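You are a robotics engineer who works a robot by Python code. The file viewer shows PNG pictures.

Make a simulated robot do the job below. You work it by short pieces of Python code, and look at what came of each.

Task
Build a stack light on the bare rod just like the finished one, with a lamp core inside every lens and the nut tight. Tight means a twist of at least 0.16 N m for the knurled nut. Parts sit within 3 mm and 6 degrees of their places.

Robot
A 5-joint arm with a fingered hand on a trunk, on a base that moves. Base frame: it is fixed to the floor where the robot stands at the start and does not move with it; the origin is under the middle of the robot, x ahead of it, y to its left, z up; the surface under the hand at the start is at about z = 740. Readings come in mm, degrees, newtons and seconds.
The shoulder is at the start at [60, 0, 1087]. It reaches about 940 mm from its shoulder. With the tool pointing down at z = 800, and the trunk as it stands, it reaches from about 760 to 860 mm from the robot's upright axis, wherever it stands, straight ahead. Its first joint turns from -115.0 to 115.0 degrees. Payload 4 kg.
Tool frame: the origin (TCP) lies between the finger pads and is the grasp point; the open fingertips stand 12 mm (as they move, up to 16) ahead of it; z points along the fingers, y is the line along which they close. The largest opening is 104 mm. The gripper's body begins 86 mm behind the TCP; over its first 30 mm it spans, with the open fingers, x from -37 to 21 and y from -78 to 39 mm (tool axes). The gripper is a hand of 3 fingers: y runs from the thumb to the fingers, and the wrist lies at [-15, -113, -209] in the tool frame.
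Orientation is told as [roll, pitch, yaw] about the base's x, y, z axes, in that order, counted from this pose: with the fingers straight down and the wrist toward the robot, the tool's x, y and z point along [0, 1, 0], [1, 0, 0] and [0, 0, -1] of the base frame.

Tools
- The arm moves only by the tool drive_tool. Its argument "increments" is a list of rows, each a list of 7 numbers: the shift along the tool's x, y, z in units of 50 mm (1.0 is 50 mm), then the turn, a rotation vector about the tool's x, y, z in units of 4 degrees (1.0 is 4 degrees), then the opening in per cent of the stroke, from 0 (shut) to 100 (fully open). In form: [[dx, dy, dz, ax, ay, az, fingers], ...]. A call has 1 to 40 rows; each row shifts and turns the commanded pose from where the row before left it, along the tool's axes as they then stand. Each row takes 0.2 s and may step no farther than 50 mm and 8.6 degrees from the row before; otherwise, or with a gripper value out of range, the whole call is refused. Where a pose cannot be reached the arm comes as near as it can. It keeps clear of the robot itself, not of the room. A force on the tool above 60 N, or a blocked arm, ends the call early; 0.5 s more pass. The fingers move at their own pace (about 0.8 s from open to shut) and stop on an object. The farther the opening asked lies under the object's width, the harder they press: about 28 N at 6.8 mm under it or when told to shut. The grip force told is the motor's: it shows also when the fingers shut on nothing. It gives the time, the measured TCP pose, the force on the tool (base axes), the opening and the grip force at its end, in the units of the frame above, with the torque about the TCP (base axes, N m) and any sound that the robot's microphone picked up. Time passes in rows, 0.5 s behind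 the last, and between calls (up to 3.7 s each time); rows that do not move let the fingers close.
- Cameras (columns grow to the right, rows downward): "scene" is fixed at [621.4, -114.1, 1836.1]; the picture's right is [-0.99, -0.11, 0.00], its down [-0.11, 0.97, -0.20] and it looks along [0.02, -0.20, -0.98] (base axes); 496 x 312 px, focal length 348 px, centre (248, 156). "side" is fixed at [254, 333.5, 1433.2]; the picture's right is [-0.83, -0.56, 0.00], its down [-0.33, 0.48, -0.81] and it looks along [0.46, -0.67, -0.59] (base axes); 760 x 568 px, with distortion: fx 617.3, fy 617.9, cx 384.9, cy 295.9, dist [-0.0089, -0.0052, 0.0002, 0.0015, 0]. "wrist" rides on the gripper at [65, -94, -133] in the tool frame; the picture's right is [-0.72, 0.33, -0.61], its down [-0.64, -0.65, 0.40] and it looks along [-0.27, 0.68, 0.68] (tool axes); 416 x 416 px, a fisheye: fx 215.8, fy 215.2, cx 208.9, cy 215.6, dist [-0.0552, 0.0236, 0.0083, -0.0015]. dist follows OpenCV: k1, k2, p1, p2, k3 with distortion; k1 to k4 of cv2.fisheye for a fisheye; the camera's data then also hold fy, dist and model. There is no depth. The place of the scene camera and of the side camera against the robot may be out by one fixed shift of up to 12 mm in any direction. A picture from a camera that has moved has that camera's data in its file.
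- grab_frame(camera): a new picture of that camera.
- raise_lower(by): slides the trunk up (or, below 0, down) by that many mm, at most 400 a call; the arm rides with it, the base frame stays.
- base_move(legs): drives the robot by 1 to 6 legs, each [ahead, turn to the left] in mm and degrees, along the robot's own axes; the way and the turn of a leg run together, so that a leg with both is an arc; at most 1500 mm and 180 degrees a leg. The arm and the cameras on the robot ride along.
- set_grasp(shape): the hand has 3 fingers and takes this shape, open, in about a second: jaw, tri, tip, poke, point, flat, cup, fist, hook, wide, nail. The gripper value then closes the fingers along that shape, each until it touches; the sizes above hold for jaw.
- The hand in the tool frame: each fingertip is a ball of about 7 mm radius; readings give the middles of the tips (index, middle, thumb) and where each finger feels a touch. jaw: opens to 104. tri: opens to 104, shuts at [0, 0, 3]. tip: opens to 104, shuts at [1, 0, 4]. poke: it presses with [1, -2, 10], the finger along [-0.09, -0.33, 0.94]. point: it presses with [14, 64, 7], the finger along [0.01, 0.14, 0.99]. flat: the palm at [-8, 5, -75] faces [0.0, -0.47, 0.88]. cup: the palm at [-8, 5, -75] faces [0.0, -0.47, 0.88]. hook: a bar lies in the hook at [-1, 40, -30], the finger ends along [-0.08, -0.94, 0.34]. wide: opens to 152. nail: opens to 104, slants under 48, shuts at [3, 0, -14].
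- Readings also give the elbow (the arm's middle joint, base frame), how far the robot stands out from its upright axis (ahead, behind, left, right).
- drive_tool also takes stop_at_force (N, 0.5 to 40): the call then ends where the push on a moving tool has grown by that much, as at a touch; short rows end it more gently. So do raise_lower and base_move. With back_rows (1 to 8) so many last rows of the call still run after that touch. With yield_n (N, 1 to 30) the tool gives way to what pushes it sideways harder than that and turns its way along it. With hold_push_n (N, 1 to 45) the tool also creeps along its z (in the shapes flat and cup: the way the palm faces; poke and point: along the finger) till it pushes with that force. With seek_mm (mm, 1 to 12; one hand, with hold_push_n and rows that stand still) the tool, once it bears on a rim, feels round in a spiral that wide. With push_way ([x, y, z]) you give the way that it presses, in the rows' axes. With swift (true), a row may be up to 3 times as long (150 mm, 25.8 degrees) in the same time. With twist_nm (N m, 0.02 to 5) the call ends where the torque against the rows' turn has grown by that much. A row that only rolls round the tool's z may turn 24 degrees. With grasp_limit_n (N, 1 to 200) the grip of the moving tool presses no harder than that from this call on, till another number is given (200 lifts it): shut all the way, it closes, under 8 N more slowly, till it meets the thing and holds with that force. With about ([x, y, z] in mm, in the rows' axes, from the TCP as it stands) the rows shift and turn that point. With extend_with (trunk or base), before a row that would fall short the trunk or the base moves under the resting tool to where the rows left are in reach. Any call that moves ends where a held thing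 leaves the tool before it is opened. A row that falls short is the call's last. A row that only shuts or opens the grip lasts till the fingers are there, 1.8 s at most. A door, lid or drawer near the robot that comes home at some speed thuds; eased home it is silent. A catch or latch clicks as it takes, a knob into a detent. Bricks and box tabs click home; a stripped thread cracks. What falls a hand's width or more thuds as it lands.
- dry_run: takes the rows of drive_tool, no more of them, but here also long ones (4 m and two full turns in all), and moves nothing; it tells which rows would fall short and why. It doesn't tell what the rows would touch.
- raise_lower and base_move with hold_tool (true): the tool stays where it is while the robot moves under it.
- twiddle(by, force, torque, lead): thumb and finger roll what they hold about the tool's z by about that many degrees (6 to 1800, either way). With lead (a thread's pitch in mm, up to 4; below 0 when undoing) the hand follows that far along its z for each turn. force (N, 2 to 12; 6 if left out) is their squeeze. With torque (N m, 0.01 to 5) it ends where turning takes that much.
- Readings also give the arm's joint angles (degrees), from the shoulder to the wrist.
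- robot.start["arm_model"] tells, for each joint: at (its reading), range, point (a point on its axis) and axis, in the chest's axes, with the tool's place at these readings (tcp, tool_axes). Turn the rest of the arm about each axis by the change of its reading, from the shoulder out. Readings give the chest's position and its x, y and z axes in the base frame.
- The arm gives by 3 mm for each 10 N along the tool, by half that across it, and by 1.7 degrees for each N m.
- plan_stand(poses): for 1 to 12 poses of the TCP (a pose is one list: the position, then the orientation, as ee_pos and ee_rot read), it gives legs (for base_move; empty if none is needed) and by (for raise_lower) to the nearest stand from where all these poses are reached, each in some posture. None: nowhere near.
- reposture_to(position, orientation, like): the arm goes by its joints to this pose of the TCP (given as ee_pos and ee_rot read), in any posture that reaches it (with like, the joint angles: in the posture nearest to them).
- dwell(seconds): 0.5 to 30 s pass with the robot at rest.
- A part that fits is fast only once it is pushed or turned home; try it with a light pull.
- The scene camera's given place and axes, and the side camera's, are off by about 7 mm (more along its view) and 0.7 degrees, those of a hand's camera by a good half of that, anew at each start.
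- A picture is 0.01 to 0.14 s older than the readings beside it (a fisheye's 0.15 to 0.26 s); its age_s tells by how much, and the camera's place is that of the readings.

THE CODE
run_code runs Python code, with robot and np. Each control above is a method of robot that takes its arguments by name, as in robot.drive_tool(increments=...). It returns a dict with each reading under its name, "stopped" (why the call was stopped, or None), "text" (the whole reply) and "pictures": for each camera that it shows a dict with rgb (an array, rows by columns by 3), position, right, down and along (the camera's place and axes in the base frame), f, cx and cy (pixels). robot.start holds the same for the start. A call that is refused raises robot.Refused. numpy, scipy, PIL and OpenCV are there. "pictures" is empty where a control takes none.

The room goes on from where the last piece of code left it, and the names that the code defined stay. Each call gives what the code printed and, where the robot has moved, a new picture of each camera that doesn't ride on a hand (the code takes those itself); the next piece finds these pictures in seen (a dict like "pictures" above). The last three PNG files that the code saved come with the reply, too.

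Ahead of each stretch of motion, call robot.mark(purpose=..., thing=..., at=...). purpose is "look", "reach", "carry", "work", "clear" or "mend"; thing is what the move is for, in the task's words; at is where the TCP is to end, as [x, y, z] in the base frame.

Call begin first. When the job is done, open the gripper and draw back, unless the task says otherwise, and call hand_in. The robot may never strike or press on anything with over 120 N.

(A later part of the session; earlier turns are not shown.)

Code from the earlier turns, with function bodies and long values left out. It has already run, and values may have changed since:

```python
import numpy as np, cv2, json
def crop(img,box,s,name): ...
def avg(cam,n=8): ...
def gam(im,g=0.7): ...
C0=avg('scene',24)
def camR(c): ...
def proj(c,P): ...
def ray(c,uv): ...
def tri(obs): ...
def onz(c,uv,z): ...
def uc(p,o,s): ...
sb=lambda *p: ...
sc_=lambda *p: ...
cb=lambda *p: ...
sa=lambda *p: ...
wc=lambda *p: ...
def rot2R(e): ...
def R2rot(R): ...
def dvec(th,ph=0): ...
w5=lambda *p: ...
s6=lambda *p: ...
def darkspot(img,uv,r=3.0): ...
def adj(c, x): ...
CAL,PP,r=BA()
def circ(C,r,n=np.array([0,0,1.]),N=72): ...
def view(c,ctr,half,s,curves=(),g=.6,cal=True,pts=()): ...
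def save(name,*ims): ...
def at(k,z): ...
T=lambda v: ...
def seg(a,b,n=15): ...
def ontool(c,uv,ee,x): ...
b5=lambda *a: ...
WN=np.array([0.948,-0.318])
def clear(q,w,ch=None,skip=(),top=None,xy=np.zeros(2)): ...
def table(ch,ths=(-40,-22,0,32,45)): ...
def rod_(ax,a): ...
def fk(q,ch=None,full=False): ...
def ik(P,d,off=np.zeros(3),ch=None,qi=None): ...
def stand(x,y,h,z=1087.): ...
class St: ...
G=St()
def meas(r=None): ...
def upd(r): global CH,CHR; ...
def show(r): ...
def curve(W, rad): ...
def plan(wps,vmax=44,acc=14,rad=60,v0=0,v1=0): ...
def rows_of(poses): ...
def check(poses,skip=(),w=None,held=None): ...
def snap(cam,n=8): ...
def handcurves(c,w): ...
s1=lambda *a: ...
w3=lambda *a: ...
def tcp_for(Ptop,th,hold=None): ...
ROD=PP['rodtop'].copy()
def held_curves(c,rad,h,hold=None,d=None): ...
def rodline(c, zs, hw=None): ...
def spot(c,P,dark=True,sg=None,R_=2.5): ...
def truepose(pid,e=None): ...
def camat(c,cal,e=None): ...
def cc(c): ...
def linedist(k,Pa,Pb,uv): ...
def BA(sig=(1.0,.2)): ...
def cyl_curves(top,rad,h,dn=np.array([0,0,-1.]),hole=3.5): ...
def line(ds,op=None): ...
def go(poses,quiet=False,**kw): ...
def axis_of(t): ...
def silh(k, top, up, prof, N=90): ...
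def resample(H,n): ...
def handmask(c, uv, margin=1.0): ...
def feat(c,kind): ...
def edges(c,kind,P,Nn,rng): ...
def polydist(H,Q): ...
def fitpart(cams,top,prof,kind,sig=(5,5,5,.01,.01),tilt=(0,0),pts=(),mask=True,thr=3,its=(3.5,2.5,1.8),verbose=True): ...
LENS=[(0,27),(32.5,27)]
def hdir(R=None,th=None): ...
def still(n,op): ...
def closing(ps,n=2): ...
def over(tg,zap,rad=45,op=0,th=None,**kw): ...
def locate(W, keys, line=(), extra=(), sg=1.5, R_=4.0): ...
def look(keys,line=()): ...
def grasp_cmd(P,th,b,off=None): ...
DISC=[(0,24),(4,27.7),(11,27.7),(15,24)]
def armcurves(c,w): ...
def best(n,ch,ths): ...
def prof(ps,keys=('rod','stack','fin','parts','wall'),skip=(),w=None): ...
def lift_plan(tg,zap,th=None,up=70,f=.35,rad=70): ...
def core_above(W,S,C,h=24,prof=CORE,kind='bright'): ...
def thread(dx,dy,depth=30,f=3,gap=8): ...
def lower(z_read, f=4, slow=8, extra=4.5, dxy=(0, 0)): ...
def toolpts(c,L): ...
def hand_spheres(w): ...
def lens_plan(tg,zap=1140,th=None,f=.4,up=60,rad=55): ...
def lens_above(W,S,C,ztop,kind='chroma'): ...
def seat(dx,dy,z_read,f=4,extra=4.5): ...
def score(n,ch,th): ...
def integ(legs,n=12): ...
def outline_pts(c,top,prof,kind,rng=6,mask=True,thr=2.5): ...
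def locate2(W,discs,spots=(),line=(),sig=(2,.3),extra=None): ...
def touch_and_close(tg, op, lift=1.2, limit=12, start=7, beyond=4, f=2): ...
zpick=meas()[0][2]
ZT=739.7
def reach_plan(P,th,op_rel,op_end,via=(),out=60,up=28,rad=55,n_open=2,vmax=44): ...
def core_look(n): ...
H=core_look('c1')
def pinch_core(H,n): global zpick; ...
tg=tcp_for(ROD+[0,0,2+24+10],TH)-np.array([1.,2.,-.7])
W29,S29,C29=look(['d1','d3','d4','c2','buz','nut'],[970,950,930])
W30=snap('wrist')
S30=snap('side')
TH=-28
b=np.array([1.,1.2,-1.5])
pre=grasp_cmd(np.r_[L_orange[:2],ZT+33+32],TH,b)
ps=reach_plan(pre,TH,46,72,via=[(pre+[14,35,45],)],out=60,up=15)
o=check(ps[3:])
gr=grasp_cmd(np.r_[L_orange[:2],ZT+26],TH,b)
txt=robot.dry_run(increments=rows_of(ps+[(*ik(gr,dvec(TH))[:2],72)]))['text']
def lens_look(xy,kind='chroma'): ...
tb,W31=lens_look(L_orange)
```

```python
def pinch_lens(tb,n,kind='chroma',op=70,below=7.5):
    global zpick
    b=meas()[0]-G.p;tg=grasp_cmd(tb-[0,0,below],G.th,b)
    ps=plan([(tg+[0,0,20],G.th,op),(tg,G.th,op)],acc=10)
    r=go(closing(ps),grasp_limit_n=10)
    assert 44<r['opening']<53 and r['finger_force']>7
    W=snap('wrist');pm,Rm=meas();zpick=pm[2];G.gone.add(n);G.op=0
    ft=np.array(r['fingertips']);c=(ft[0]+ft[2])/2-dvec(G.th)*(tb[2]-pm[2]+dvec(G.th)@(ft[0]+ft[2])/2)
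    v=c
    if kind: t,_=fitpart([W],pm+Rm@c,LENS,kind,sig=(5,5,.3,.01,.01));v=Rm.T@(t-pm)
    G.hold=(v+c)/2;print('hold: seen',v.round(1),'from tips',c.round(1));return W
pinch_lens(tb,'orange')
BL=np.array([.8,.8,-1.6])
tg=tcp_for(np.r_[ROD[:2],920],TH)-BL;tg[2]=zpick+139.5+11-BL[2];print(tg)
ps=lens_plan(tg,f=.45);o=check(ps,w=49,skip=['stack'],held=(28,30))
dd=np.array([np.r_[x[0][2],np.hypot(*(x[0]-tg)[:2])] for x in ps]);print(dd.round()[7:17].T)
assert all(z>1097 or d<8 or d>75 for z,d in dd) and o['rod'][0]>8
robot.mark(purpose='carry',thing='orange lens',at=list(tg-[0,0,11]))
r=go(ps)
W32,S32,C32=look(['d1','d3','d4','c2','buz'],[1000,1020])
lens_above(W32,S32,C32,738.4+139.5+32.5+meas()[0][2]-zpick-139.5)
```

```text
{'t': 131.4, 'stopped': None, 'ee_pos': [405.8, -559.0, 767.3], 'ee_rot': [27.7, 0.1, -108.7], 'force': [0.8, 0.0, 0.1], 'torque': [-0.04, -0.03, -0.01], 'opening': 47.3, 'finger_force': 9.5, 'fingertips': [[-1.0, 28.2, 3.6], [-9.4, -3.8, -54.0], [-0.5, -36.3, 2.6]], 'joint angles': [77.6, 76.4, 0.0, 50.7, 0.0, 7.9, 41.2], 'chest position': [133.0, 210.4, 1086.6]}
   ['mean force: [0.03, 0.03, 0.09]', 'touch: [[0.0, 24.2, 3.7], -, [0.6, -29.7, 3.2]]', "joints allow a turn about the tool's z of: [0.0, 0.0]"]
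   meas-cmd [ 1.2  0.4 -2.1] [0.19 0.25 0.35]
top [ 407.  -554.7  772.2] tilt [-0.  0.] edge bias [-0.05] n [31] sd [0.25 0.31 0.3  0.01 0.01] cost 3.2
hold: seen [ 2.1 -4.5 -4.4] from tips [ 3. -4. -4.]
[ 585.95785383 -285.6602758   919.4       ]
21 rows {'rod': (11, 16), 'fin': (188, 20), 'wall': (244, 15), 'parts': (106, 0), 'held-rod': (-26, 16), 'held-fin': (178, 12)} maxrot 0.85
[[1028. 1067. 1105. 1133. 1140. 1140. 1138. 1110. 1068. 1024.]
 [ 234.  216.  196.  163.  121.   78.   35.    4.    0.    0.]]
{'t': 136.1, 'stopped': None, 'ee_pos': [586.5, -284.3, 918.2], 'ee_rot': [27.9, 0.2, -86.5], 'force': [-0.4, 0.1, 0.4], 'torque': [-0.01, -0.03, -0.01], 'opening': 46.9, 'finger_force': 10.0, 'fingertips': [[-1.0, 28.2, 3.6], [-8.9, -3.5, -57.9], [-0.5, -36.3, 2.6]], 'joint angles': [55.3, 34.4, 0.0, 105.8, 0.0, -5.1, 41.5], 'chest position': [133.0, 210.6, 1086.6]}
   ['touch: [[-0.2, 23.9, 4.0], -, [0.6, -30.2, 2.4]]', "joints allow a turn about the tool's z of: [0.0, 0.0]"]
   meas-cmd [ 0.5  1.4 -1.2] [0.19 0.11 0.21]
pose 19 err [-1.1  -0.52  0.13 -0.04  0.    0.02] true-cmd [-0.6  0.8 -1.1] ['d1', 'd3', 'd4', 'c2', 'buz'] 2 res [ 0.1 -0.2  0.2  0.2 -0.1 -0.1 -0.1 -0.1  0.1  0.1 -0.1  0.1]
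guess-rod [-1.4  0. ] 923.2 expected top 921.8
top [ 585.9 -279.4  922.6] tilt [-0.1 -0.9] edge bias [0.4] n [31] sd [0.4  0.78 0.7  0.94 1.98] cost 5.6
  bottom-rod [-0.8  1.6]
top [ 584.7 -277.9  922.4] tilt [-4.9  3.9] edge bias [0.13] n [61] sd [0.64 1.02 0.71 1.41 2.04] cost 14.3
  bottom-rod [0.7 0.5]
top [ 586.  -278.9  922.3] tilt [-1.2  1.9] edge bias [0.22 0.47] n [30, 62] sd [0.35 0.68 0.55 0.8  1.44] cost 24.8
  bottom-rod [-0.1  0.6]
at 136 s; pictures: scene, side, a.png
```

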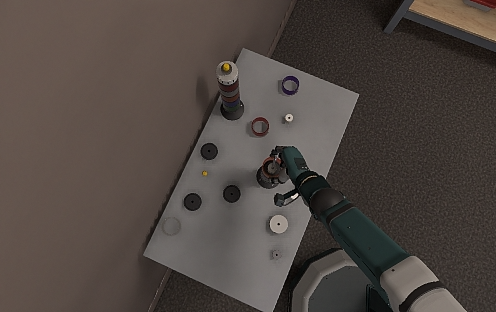

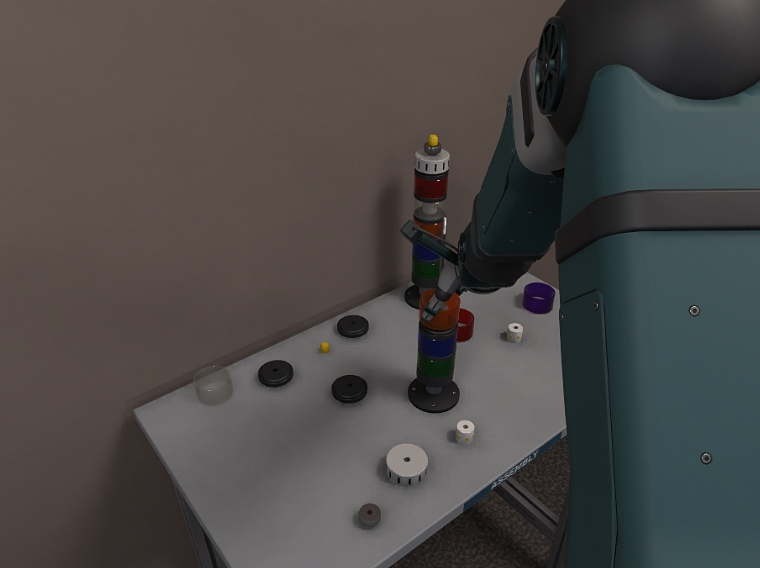

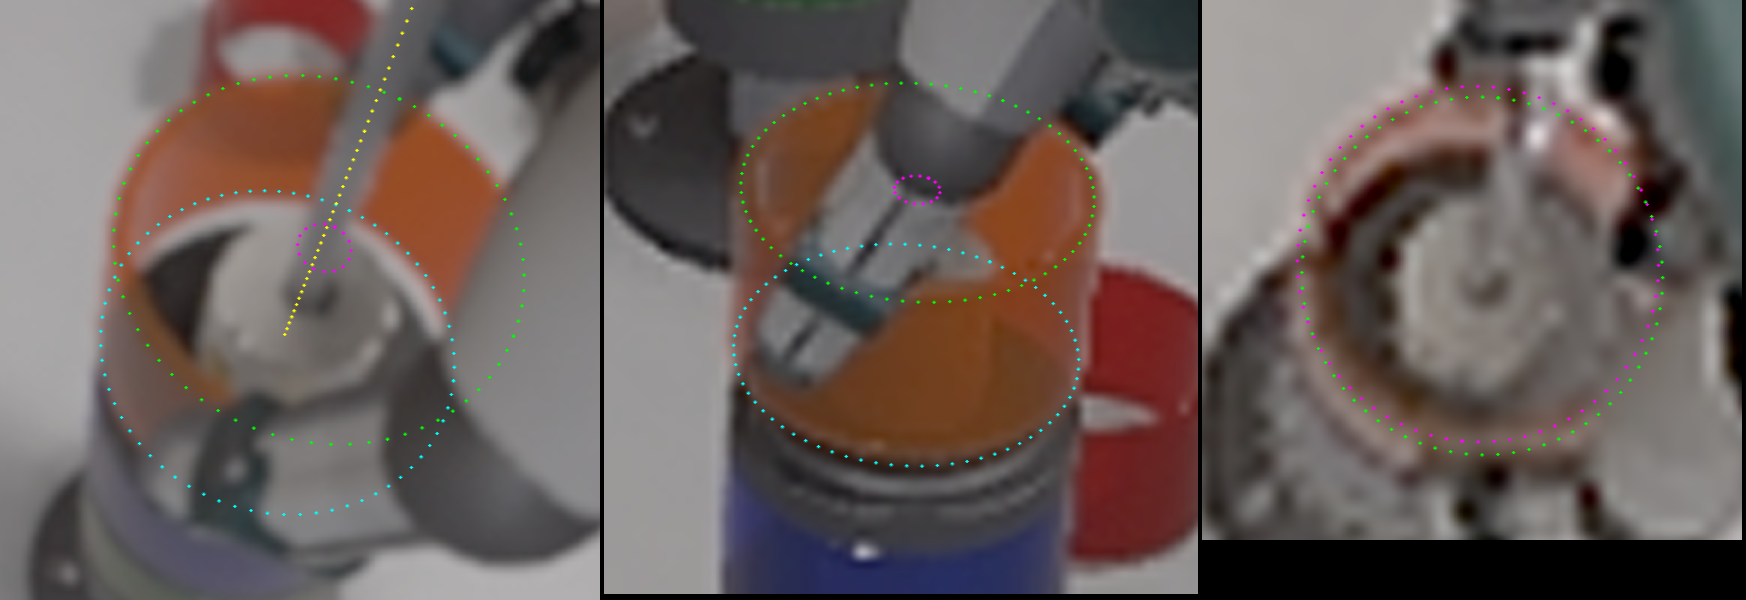

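```python
r=seat(.6,-.5,zpick+139.5)
W33=snap('wrist');S33=snap('side')
save('a.png',view(W33,meas()[0]-[0,0,10],55,7,g=.5),view(S33,meas()[0]-[0,0,20],36,11,g=.5))
G.top=912
for th in(-18,-20,-22,-24,-26):
    P=grasp_cmd(at('d1',ZT+8.5),th,np.zeros(3));p_,R_,q,e=ik(P,dvec(th));c=clear(q,68,skip=G.gone|{'d1'},top=G.top);print(th,q.round(),round(e,2),{k:round(v,1) for k,v in c.items()})
    H=hand_spheres(50);d=dvec(th);C=H[:,:3]-[0,-2,3.4];print('   rod past the hand',(np.linalg.norm(C-np.outer(C@d,d),axis=1)-H[:,3]-3).min().round(1))
```

```text
{'t': 138.3, 'stopped': "stopped in row 8: the force on the tool changed by as much as was asked; the commanded pose now lies on the row's line, as far along as the tool got", 'ee_pos': [587.7, -284.3, 907.3], 'ee_rot': [27.9, 0.2, -86.5], 'force': [1.1, -0.4, 1.6], 'torque': [-0.06, 0.01, 0.0], 'opening': 46.3, 'finger_force': 10.2, 'fingertips': [[-1.0, 28.2, 3.6], [-8.8, -2.2, -59.2], [-0.8, -35.9, 3.4]], 'joint angles': [55.3, 35.9, 0.0, 105.6, 0.0, -6.5, 41.4], 'chest position': [133.0, 210.6, 1086.6]}
   ['touch: [[0.0, 24.1, 3.7], -, [0.0, -30.2, 2.7]]', "joints allow a turn about the tool's z of: [0.0, 0.0]", "stopped in row 8: the force on the tool changed by as much as was asked; the commanded pose now lies on the row's line, as far along as the tool got"]
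   meas-cmd [ 0.5  1.4 -1.2] [0.19 0.11 0.13]
   seated at 907.3 expected 906.8
-18 [46. 87. 29. 24. 28.] 0.0 {'rod': np.float64(22.3), 'fin': np.float64(69.6), 'wall': np.float64(21.7), 'stack': np.float64(18.9), 'parts': np.float64(26.2)}
   rod past the hand 6.8
-20 [46. 86. 32. 21. 31.] 0.0 {'rod': np.float64(20.7), 'fin': np.float64(69.1), 'wall': np.float64(23.0), 'stack': np.float64(16.6), 'parts': np.float64(25.1)}
   rod past the hand 7.7
-22 [46. 84. 35. 18. 34.] 0.0 {'rod': np.float64(19.4), 'fin': np.float64(68.9), 'wall': np.float64(24.3), 'stack': np.float64(14.2), 'parts': np.float64(24.1)}
   rod past the hand 8.5
-24 [46. 83. 38. 16. 36.] 0.0 {'rod': np.float64(18.4), 'fin': np.float64(69.0), 'wall': np.float64(25.5), 'stack': np.float64(10.7), 'parts': np.float64(23.2)}
   rod past the hand 9.4
-26 [46. 83. 40. 13. 39.] 0.0 {'rod': np.float64(17.7), 'fin': np.float64(69.5), 'wall': np.float64(26.7), 'stack': np.float64(6.6), 'parts': np.float64(22.5)}
   rod past the hand 10.2
at 138 s; pictures: scene, side, a.png
```

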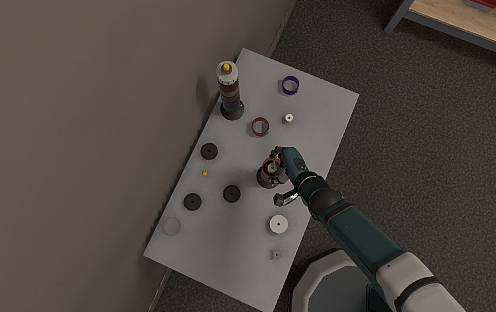

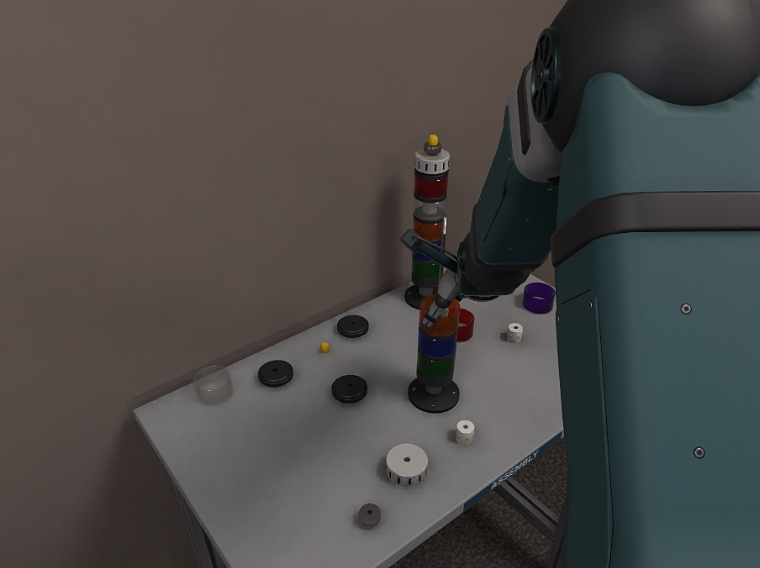

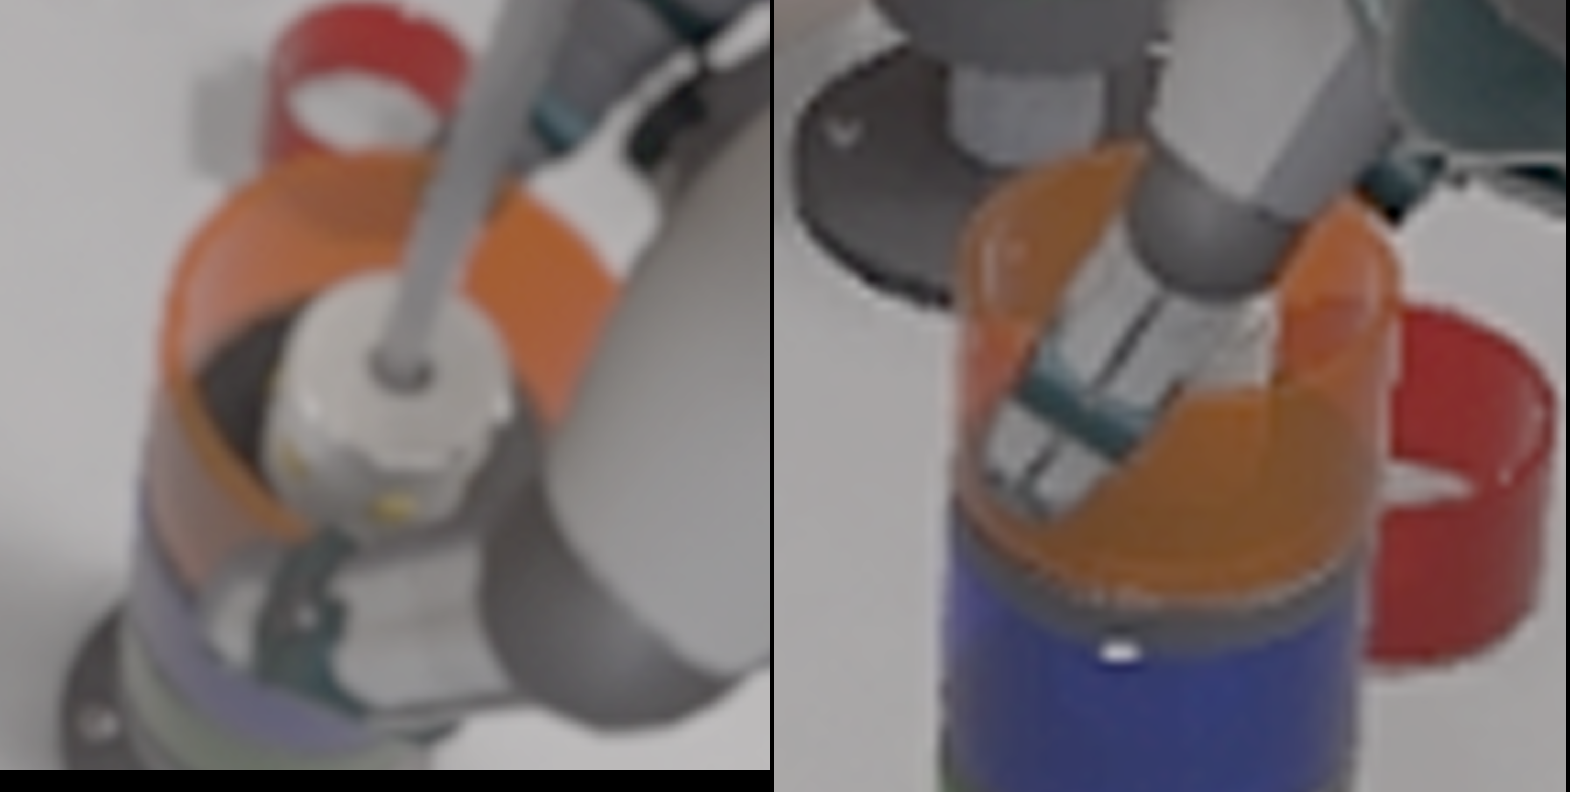

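```python
# wall: the skirting's foot in the overhead picture
save('a.png',view(C0,(285,30),(30,30),12,[np.array([np.r_[WN*d+np.array([.318,.948])*s,z] for s in np.arange(-1300,-700,25)]) for d,z in((900,0),(912,0),(924,0))],g=.5),view(C0,(160,292),(30,20),12,[np.array([np.r_[WN*d+np.array([.318,.948])*s,z] for s in np.arange(300,800,25)]) for d,z in((900,0),(912,0),(924,0))],g=.5))
TH=-20;b=np.array([1.,1.2,-1.5])
pre=grasp_cmd(at('d1',ZT+50),TH,b)
G.op=74
ps=still(2,74)+plan([(G.p-hdir()*16+[0,0,45],G.th,74),(G.p-hdir()*14+[0,0,190],G.th,74),(np.r_[pre[:2]+[-30,12],1095],TH,70),(pre+[-6,10,70],TH,68),(pre,TH,68)],rad=60)
prof(ps)
print(robot.dry_run(increments=rows_of(ps))['text'])
```

```text
[ 587. -286.  908.] -28 74 {'rod': 9, 'stack': 3}
[ 587. -286.  908.] -28 74 {'rod': 9, 'stack': 3}
[ 585. -286.  915.] -28 74 {'rod': 12, 'stack': 4}
[ 579. -286.  935.] -28 74 {'rod': 18, 'stack': 16}
[ 574. -286.  969.] -28 74 {'rod': 23}
[ 572. -287. 1013.] -28 74 {'rod': 25}
[ 574. -287. 1056.] -28 74 {'rod': 30}
[ 597. -292. 1090.] -27 73 {'rod': 39}
[ 636. -302. 1097.] -25 73 {}
[ 677. -312. 1097.] -23 72 {}
[ 717. -322. 1094.] -22 71 {}
[ 750. -330. 1071.] -20 70 {}
[ 762. -333. 1029.] -20 69 {}
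[ 766. -333.  986.] -20 69 {'wall': 44}
[ 771. -333.  943.] -20 69 {'wall': 39}
[ 775. -334.  899.] -20 68 {'rod': 38, 'wall': 35}
[ 780. -337.  856.] -20 68 {'rod': 21, 'wall': 30}
[ 783. -340.  822.] -20 68 {'rod': 20, 'wall': 26}
[ 784. -343.  801.] -20 68 {'rod': 20, 'parts': 39, 'wall': 24}
[ 785. -344.  794.] -20 68 {'rod': 20, 'stack': 44, 'parts': 32, 'wall': 23}
every row is in reach
fingertips at the last pose, as now bent (base frame): [[796.0, -369.0, 788.0], [758.0, -351.0, 844.0], [773.0, -309.0, 789.0]]
at 138 s; pictures: scene, side, a.png
```

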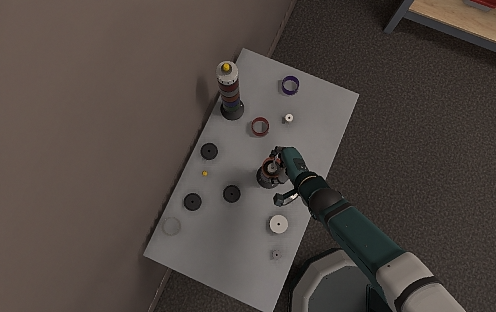

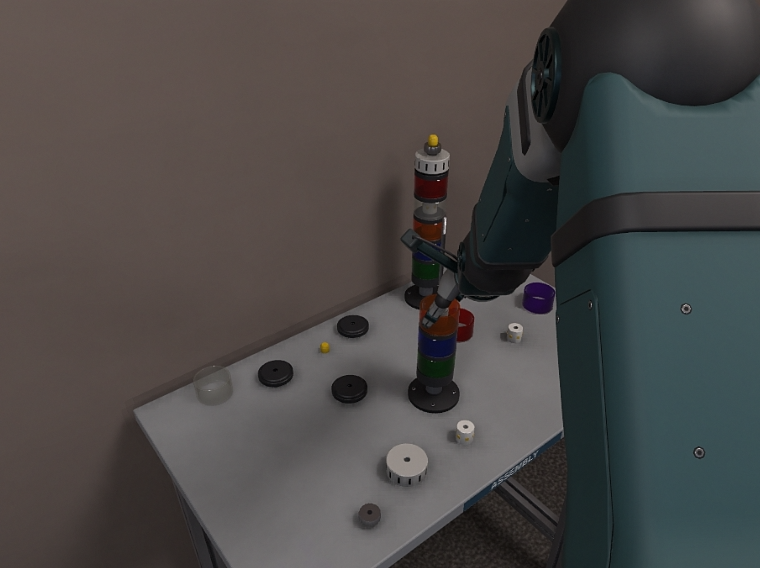

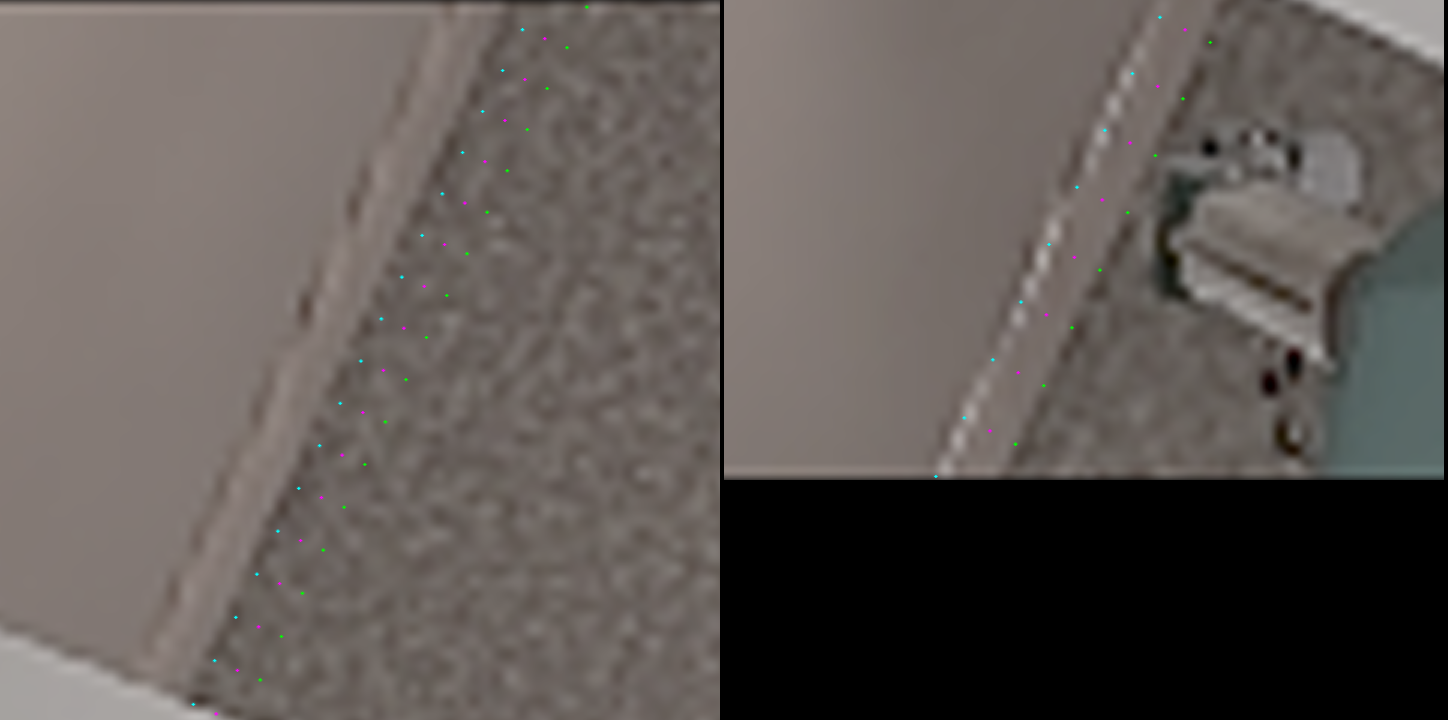

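```python
robot.mark(purpose='reach',thing='disc',at=list(at('d1',ZT+11)))
r=go(ps)
def disc_look(n):
    W=snap('wrist');t,_=fitpart([W],at(n,ZT+14.3),DISC,'dark',sig=(5,5,.3,.01,.01),its=(5,3,2),thr=2);print('known',PP[n].round(1))
    C=snap('scene')
    save('a.png',view(W,t,40,9,[circ(t-[0,0,d],r_) for d,r_ in DISC],g=.55),view(C,(250,180),(60,60),6,g=.6));return t,W
td,W34=disc_look('d1')
```

```text
{'t': 143.3, 'stopped': None, 'ee_pos': [785.9, -342.4, 791.3], 'ee_rot': [19.8, 0.2, -69.6], 'force': [0.0, -0.6, -0.3], 'torque': [-0.02, 0.01, -0.06], 'opening': 72.5, 'finger_force': 0.1, 'fingertips': [[-0.2, 41.5, 3.6], [-8.1, -2.2, -48.2], [0.0, -42.1, 3.1]], 'joint angles': [45.9, 79.3, 0.0, 37.9, 0.0, 21.7, 31.1], 'chest position': [133.2, 210.4, 1086.6]}
   ["joints allow a turn about the tool's z of: [0.0, 0.0]"]
   meas-cmd [ 0.8  1.6 -3.1] [0.12 0.26 0.17]
top [ 788.6 -339.3  754. ] tilt [ 0. -0.] edge bias [-0.1] n [51] sd [0.18 0.18 0.3  0.01 0.01] cost 2.4
known [ 786.4 -340.4  753.2]
at 143 s; pictures: scene, side, a.png
```

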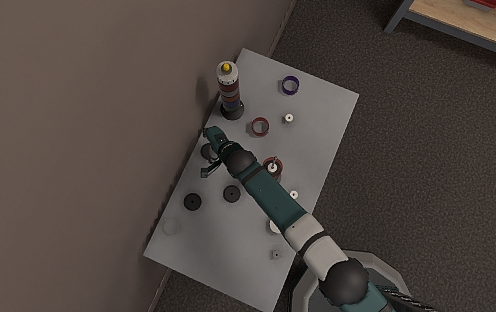

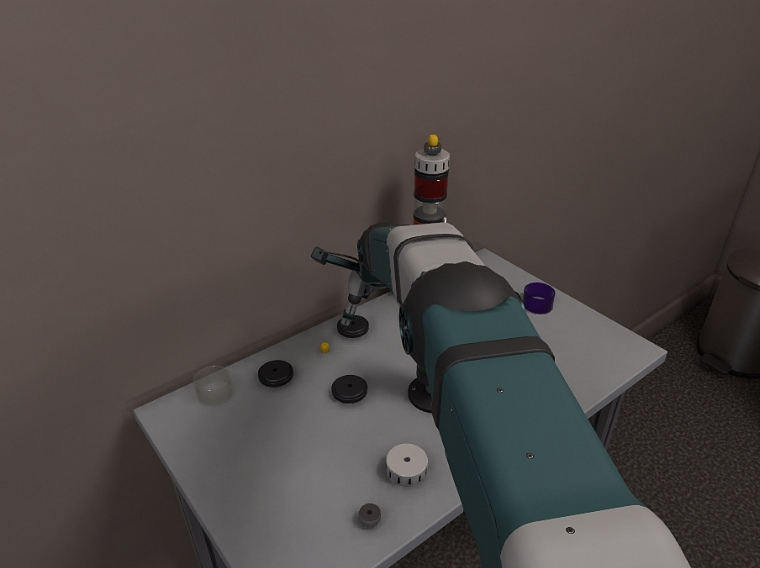

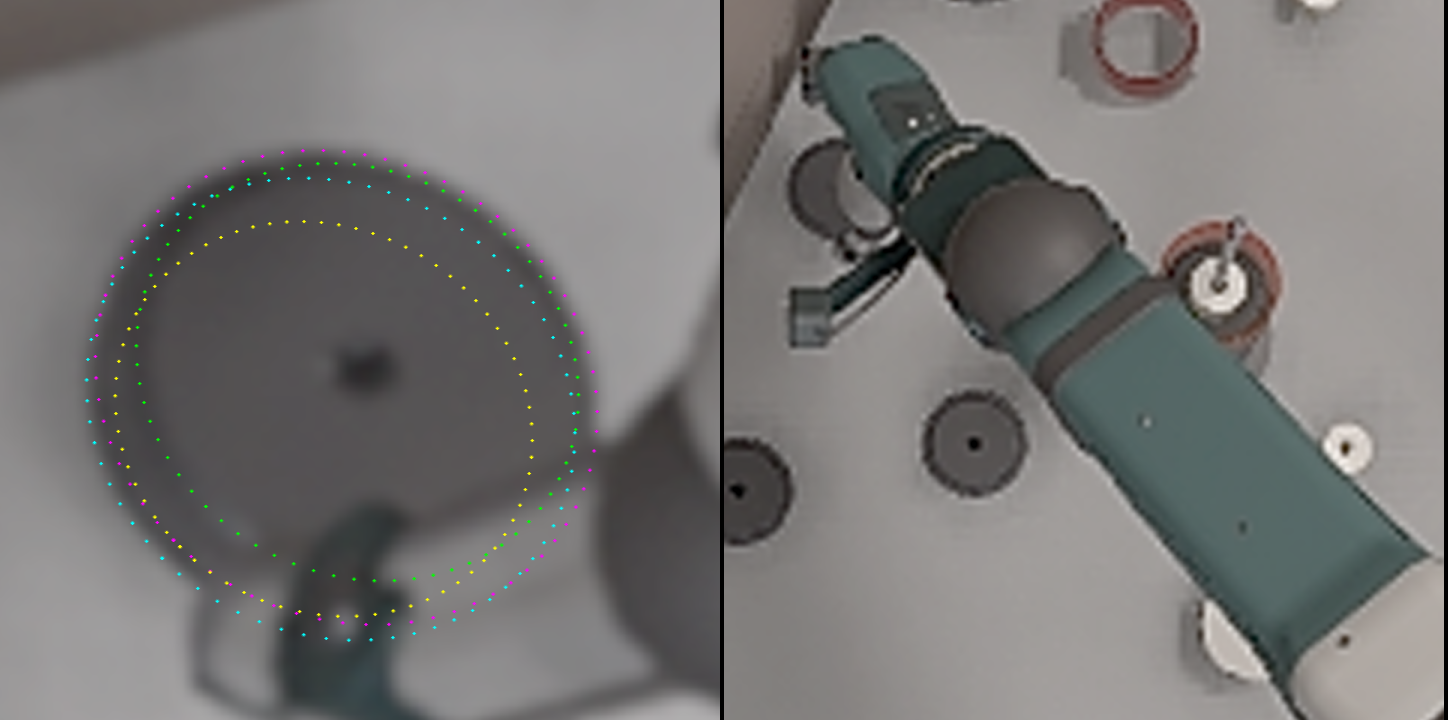

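```python
def touch_and_close(tg,op,lift=1.2,limit=12,start=6,beyond=5,f=2):
    zs=[np.r_[tg[:2],z] for z in np.arange(tg[2]+start-2,tg[2]-beyond-.1,-1.5)]
    r=go(plan([(np.r_[tg[:2],min(G.p[2]-8,tg[2]+start+14)],(G.th,G.ph),op),(tg+[0,0,start],(G.th,G.ph),op)],acc=11),quiet=True)
    assert not r['stopped'] and np.linalg.norm(r['force'])<3,r['text']
    ps=line([z-G.p for z in zs]);rows=rows_of(ps);Rl=ps[-1][1]
    rows+=[[*map(float,Rl.T@np.array([0,0,lift])/50),0,0,0,float(op)]]+[[0,0,0,0,0,0,0.]]*5
    b=meas()[0]-G.p
    r=robot.drive_tool(increments=rows,stop_at_force=f,back_rows=6,grasp_limit_n=limit);upd(r);show(r)
    G.p,G.R,_,_=ik(np.r_[tg[:2],meas()[0][2]-b[2]],dvec(G.th,G.ph),qi=ps[-1][3]);G.op=0
    if r['finger_force']<.7*limit: r=go(still(1,0.))
    return r
def pinch_disc(td,n):
    global zpick
    b=meas()[0]-G.p;tg=grasp_cmd(np.r_[td[:2],ZT+9],G.th,b,off=np.array([0,-1.5,3.4]))
    r=touch_and_close(tg,66)
    assert 44<r['opening']<53 and r['finger_force']>8
    W=snap('wrist');pm,Rm=meas();zpick=pm[2];G.gone.add(n)
    ft=np.array(r['fingertips']);c=(ft[0]+ft[2])/2-dvec(G.th)*6.3
    t,_=fitpart([W],pm+Rm@c,DISC,'dark',sig=(5,5,.3,.01,.01),thr=2);v=Rm.T@(t-pm)
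    G.hold=(v+c)/2;print('hold: seen',v.round(1),'from tips',c.round(1))
    save('c.png',view(W,t,50,7,[circ(t-[0,0,d],r_) for d,r_ in DISC],g=.55))
pinch_disc(td,'d1')
tg=tcp_for(ROD+[0,0,2+15+10],TH)-np.array([1.,1.2,-2]);print(tg)
ps=plan([(G.p+[-8,10,70],TH,0),(np.r_[G.p[:2]+[-45,18],1100],TH,0),(tg,TH,0)],rad=70)
o=check(ps,w=49,held=(28,11));prof(ps,w=49)
```

```text
meas-cmd [-0.5  1.2 -2.5] [ 0.15  0.16 -0.01]
{'t': 147.8, 'stopped': None, 'ee_pos': [786.8, -342.3, 753.2], 'ee_rot': [19.9, 0.2, -69.6], 'force': [0.6, -0.1, -0.6], 'torque': [0.01, 0.02, -0.03], 'opening': 47.5, 'finger_force': 12.3, 'fingertips': [[-0.9, 30.3, 3.8], [-8.5, -2.1, -57.8], [0.1, -33.1, 3.5]], 'joint angles': [45.8, 85.7, 0.0, 31.7, 0.0, 21.6, 31.2], 'chest position': [133.1, 210.5, 1086.6]}
   ['mean force: [0.05, 0.08, -0.32]', 'touch: [[0.0, 25.9, 4.0], -, [0.1, -27.7, 3.4]]', "joints allow a turn about the tool's z of: [0.0, 0.0]", 'a touch in row 7; it went on from row 8']
top [ 786.7 -338.9  755.9] tilt [-0. -0.] edge bias [-0.56] n [36] sd [0.23 0.22 0.3  0.01 0.01] cost 1.8
hold: seen [ 1.9 -3.3 -2.2] from tips [ 1.8 -1.4 -2.3]
[ 585.27866725 -284.25909618 1075.88716744]
15 rows {'rod': (21, 3), 'fin': (70, 0), 'wall': (29, 0), 'stack': (25, 0), 'parts': (32, 0), 'held-rod': (13, 14), 'held-fin': (104, 0)} maxrot 0.49
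[ 786. -342.  762.] -20 0 {'rod': 21, 'stack': 25, 'parts': 32, 'wall': 29}
[ 784. -339.  781.] -20 0 {'rod': 21, 'stack': 36, 'parts': 37, 'wall': 32}
[ 780. -336.  813.] -20 0 {'rod': 21, 'wall': 37}
[ 775. -333.  854.] -20 0 {'rod': 21, 'wall': 42}
[ 770. -331.  894.] -20 0 {'rod': 32}
[ 764. -330.  935.] -20 0 {}
[ 759. -328.  975.] -20 0 {}
[ 754. -327. 1016.] -20 0 {}
[ 745. -325. 1056.] -20 0 {}
[ 719. -319. 1085.] -20 0 {}
[ 681. -309. 1090.] -20 0 {}
[ 641. -299. 1085.] -20 0 {}
[ 610. -291. 1080.] -20 0 {'rod': 27}
[ 592. -286. 1077.] -20 0 {'rod': 24}
[ 585. -284. 1076.] -20 0 {'rod': 25}
at 148 s; pictures: scene, side, c.png
```

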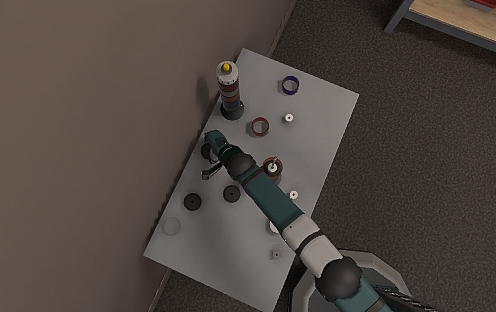

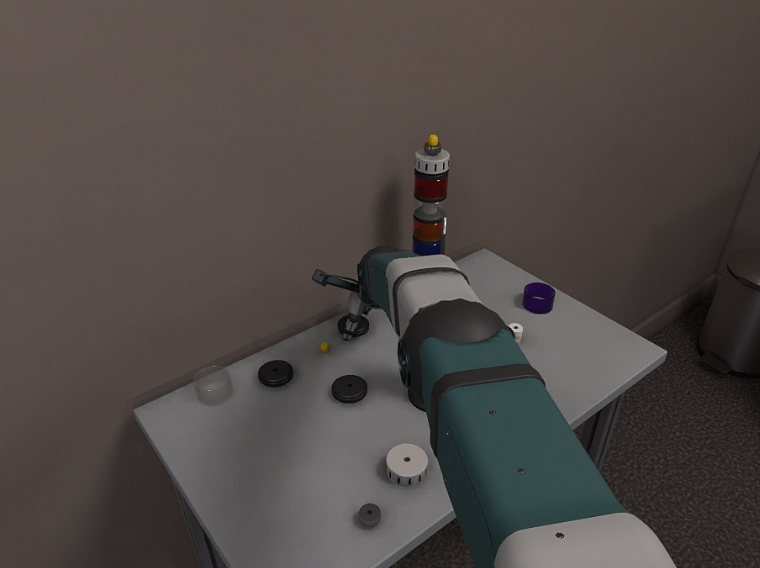

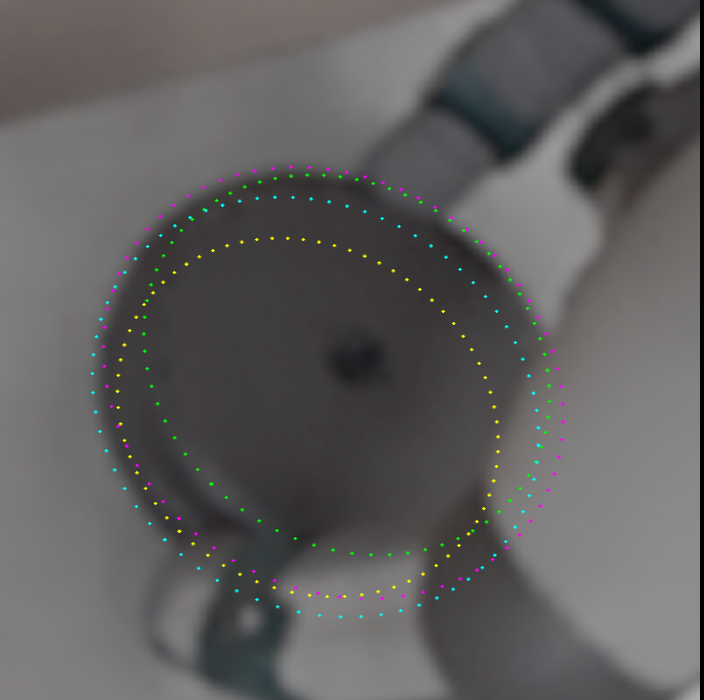

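```python
robot.mark(purpose='carry',thing='disc',at=[float(tg[0]),float(tg[1]),921.])
r=go(ps)
def disc_above(prof=DISC,kind='dark',h=15,keys=('d3','d4','c2','buz','nut')):
    W,S,C=look(keys)
    pt,Rt=truepose(W['pid']);t0=pt+Rt@G.hold;print('guess-rod',(t0-ROD).round(1))
    for cams in([W],[S],[C],[W,S,C]):
        t,tl=fitpart(cams,t0,prof,kind,sig=(3,3,1.2,2,2),thr=2,verbose=False);print([c['id'] for c in cams],'tilt',tl.round(1),'top-rod',(t-ROD).round(1),'bottom-rod',(t-axis_of(tl)*h-ROD).round(1),[len(e) for e in fitpart.E])
    up=axis_of(tl);cv=[circ(t-up*d,r_,up) for d,r_ in prof[:3]]+[np.linspace(ROD,ROD-[0,0,120],60),circ(t,4,up,N=16)]
    save('a.png',view(W,t-[0,0,10],50,6,cv,g=.5),view(S,t-[0,0,12],32,9.5,cv,g=.5),view(C,t,18,16,cv,g=.5));return W,S,C
W35,S35,C35=disc_above()
```

```text
{'t': 151.3, 'stopped': None, 'ee_pos': [587.0, -283.5, 1075.5], 'ee_rot': [20.0, -0.1, -78.7], 'force': [0.3, -0.6, 0.0], 'torque': [0.01, 0.01, 0.03], 'opening': 47.4, 'finger_force': 11.5, 'fingertips': [[-0.9, 30.3, 3.8], [-8.5, -2.1, -57.8], [0.1, -33.1, 3.5]], 'joint angles': [55.0, 21.4, 0.0, 94.9, 0.0, 22.3, 31.1], 'chest position': [133.0, 210.5, 1086.6]}
   ['touch: [[-0.2, 25.3, 3.9], -, [-0.3, -28.3, 3.5]]', "joints allow a turn about the tool's z of: [0.0, 0.0]"]
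   meas-cmd [ 1.7  0.8 -0.4] [-0.1  -0.02  0.17]
pose 20 err [ 0.06  0.25 -0.46  0.03  0.04  0.05] true-cmd [ 1.8  1.  -0.8] ['d3', 'd4', 'c2', 'buz', 'nut'] 0 res [ 0.1 -0.1  0.1  0.5 -0.2 -0.2 -0.1 -0.1 -0.   0.3]
guess-rod [ 0.8 -0.2 28.2]
['wrist'] tilt [-0.3 -0.8] top-rod [-0.4 -1.  28. ] bottom-rod [-0.3 -0.8 13. ] [34]
['side'] tilt [ 2.9 -5.1] top-rod [-1.7  0.4 27.8] bottom-rod [-2.4  1.7 12.9] [42]
['scene'] tilt [0.2 0. ] top-rod [-0.9 -1.3 28.2] bottom-rod [-0.9 -1.3 13.2] [34]
['wrist', 'side', 'scene'] tilt [ 0.5 -3.2] top-rod [-0.5 -2.2 26.9] bottom-rod [-0.7 -1.3 11.9] [34, 42, 33]
at 151 s; pictures: scene, side, a.png
```

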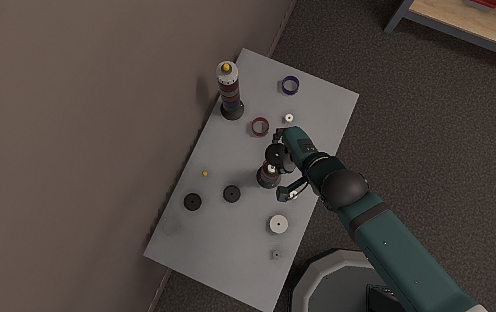

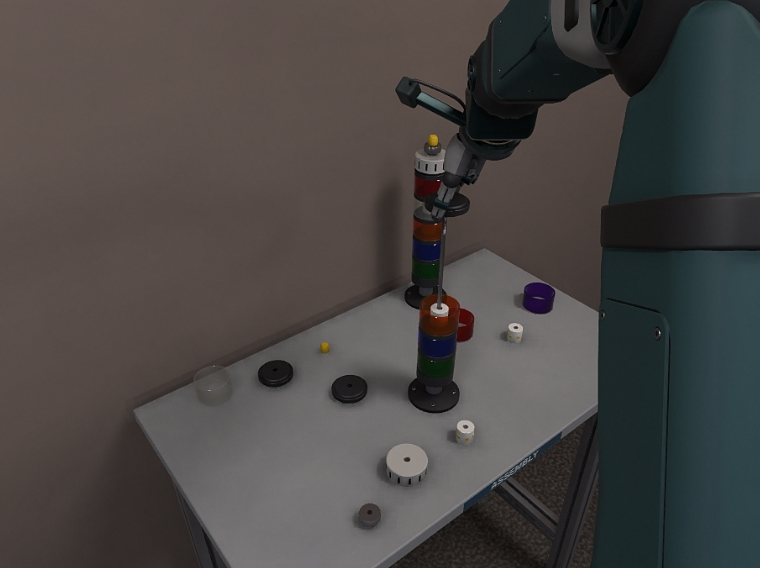

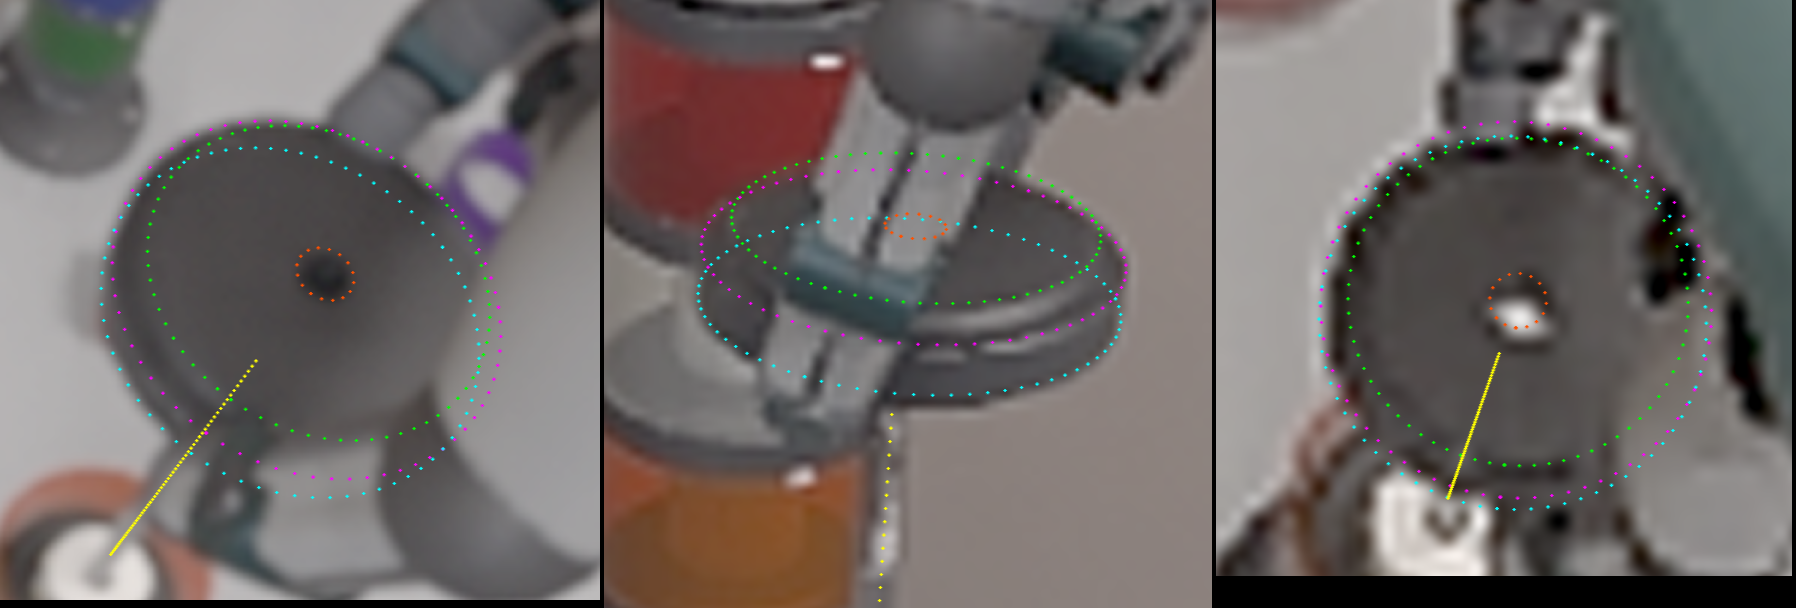

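```python
if thread(1.1,1.0,32):
    lower(zpick+168)
W36=snap('wrist');S36=snap('side')
save('a.png',view(W36,meas()[0],55,7,g=.5),view(S36,meas()[0]-[0,0,15],36,11,g=.5))
```

```text
{'t': 153.3, 'stopped': None, 'ee_pos': [588.0, -282.3, 1041.9], 'ee_rot': [20.1, 0.0, -78.6], 'force': [-0.4, 0.1, -0.8], 'torque': [0.01, 0.02, -0.01], 'opening': 47.3, 'finger_force': 11.7, 'fingertips': [[-0.9, 30.3, 3.8], [-8.8, -2.1, -58.7], [1.4, -32.9, 3.7]], 'joint angles': [54.9, 23.5, 0.0, 97.4, 0.0, 17.8, 31.1], 'chest position': [133.1, 210.5, 1086.6]}
   ['touch: [[-0.5, 26.5, 3.3], -, [1.1, -28.0, 3.1]]', "joints allow a turn about the tool's z of: [0.0, 0.0]"]
   meas-cmd [ 1.6  1.  -2. ] [ 0.02 -0.1   0.12]
{'t': 155.0, 'stopped': None, 'ee_pos': [587.1, -282.9, 929.0], 'ee_rot': [20.1, 0.0, -78.6], 'force': [-0.2, 0.4, -0.4], 'torque': [-0.02, -0.01, -0.01], 'opening': 46.9, 'finger_force': 11.8, 'fingertips': [[-0.9, 30.3, 3.8], [-8.8, -2.1, -58.7], [0.8, -32.7, 2.5]], 'joint angles': [54.9, 33.6, 0.0, 102.3, 0.0, 2.8, 31.1], 'chest position': [133.2, 210.4, 1086.6]}
   ['touch: [[-0.1, 26.1, 3.2], -, [-0.6, -28.3, 3.6]]', "joints allow a turn about the tool's z of: [0.0, 0.0]"]
   meas-cmd [ 0.7  0.4 -2.2] [ 0.02 -0.1   0.13]
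{'t': 157.2, 'stopped': "stopped in row 7: the force on the tool changed by as much as was asked; the commanded pose now lies on the row's line, as far along as the tool got", 'ee_pos': [587.8, -282.1, 921.2], 'ee_rot': [20.1, 0.0, -78.6], 'force': [-0.1, 0.3, 1.2], 'torque': [-0.01, -0.03, -0.01], 'opening': 47.3, 'finger_force': 12.0, 'fingertips': [[-0.9, 30.3, 3.8], [-8.8, -2.1, -58.7], [0.8, -32.7, 2.5]], 'joint angles': [54.9, 34.5, 0.0, 102.3, 0.0, 1.8, 31.1], 'chest position': [133.0, 210.6, 1086.6]}
   ['touch: [[0.1, 25.8, 4.0], -, [0.1, -28.7, 3.3]]', "joints allow a turn about the tool's z of: [0.0, 0.0]", "stopped in row 7: the force on the tool changed by as much as was asked; the commanded pose now lies on the row's line, as far along as the tool got"]
   meas-cmd [ 0.7  0.4 -2.2] [ 0.02 -0.1   0.04]
   seated at 921.2 expected 921.2
at 157 s; pictures: scene, side, a.png
```

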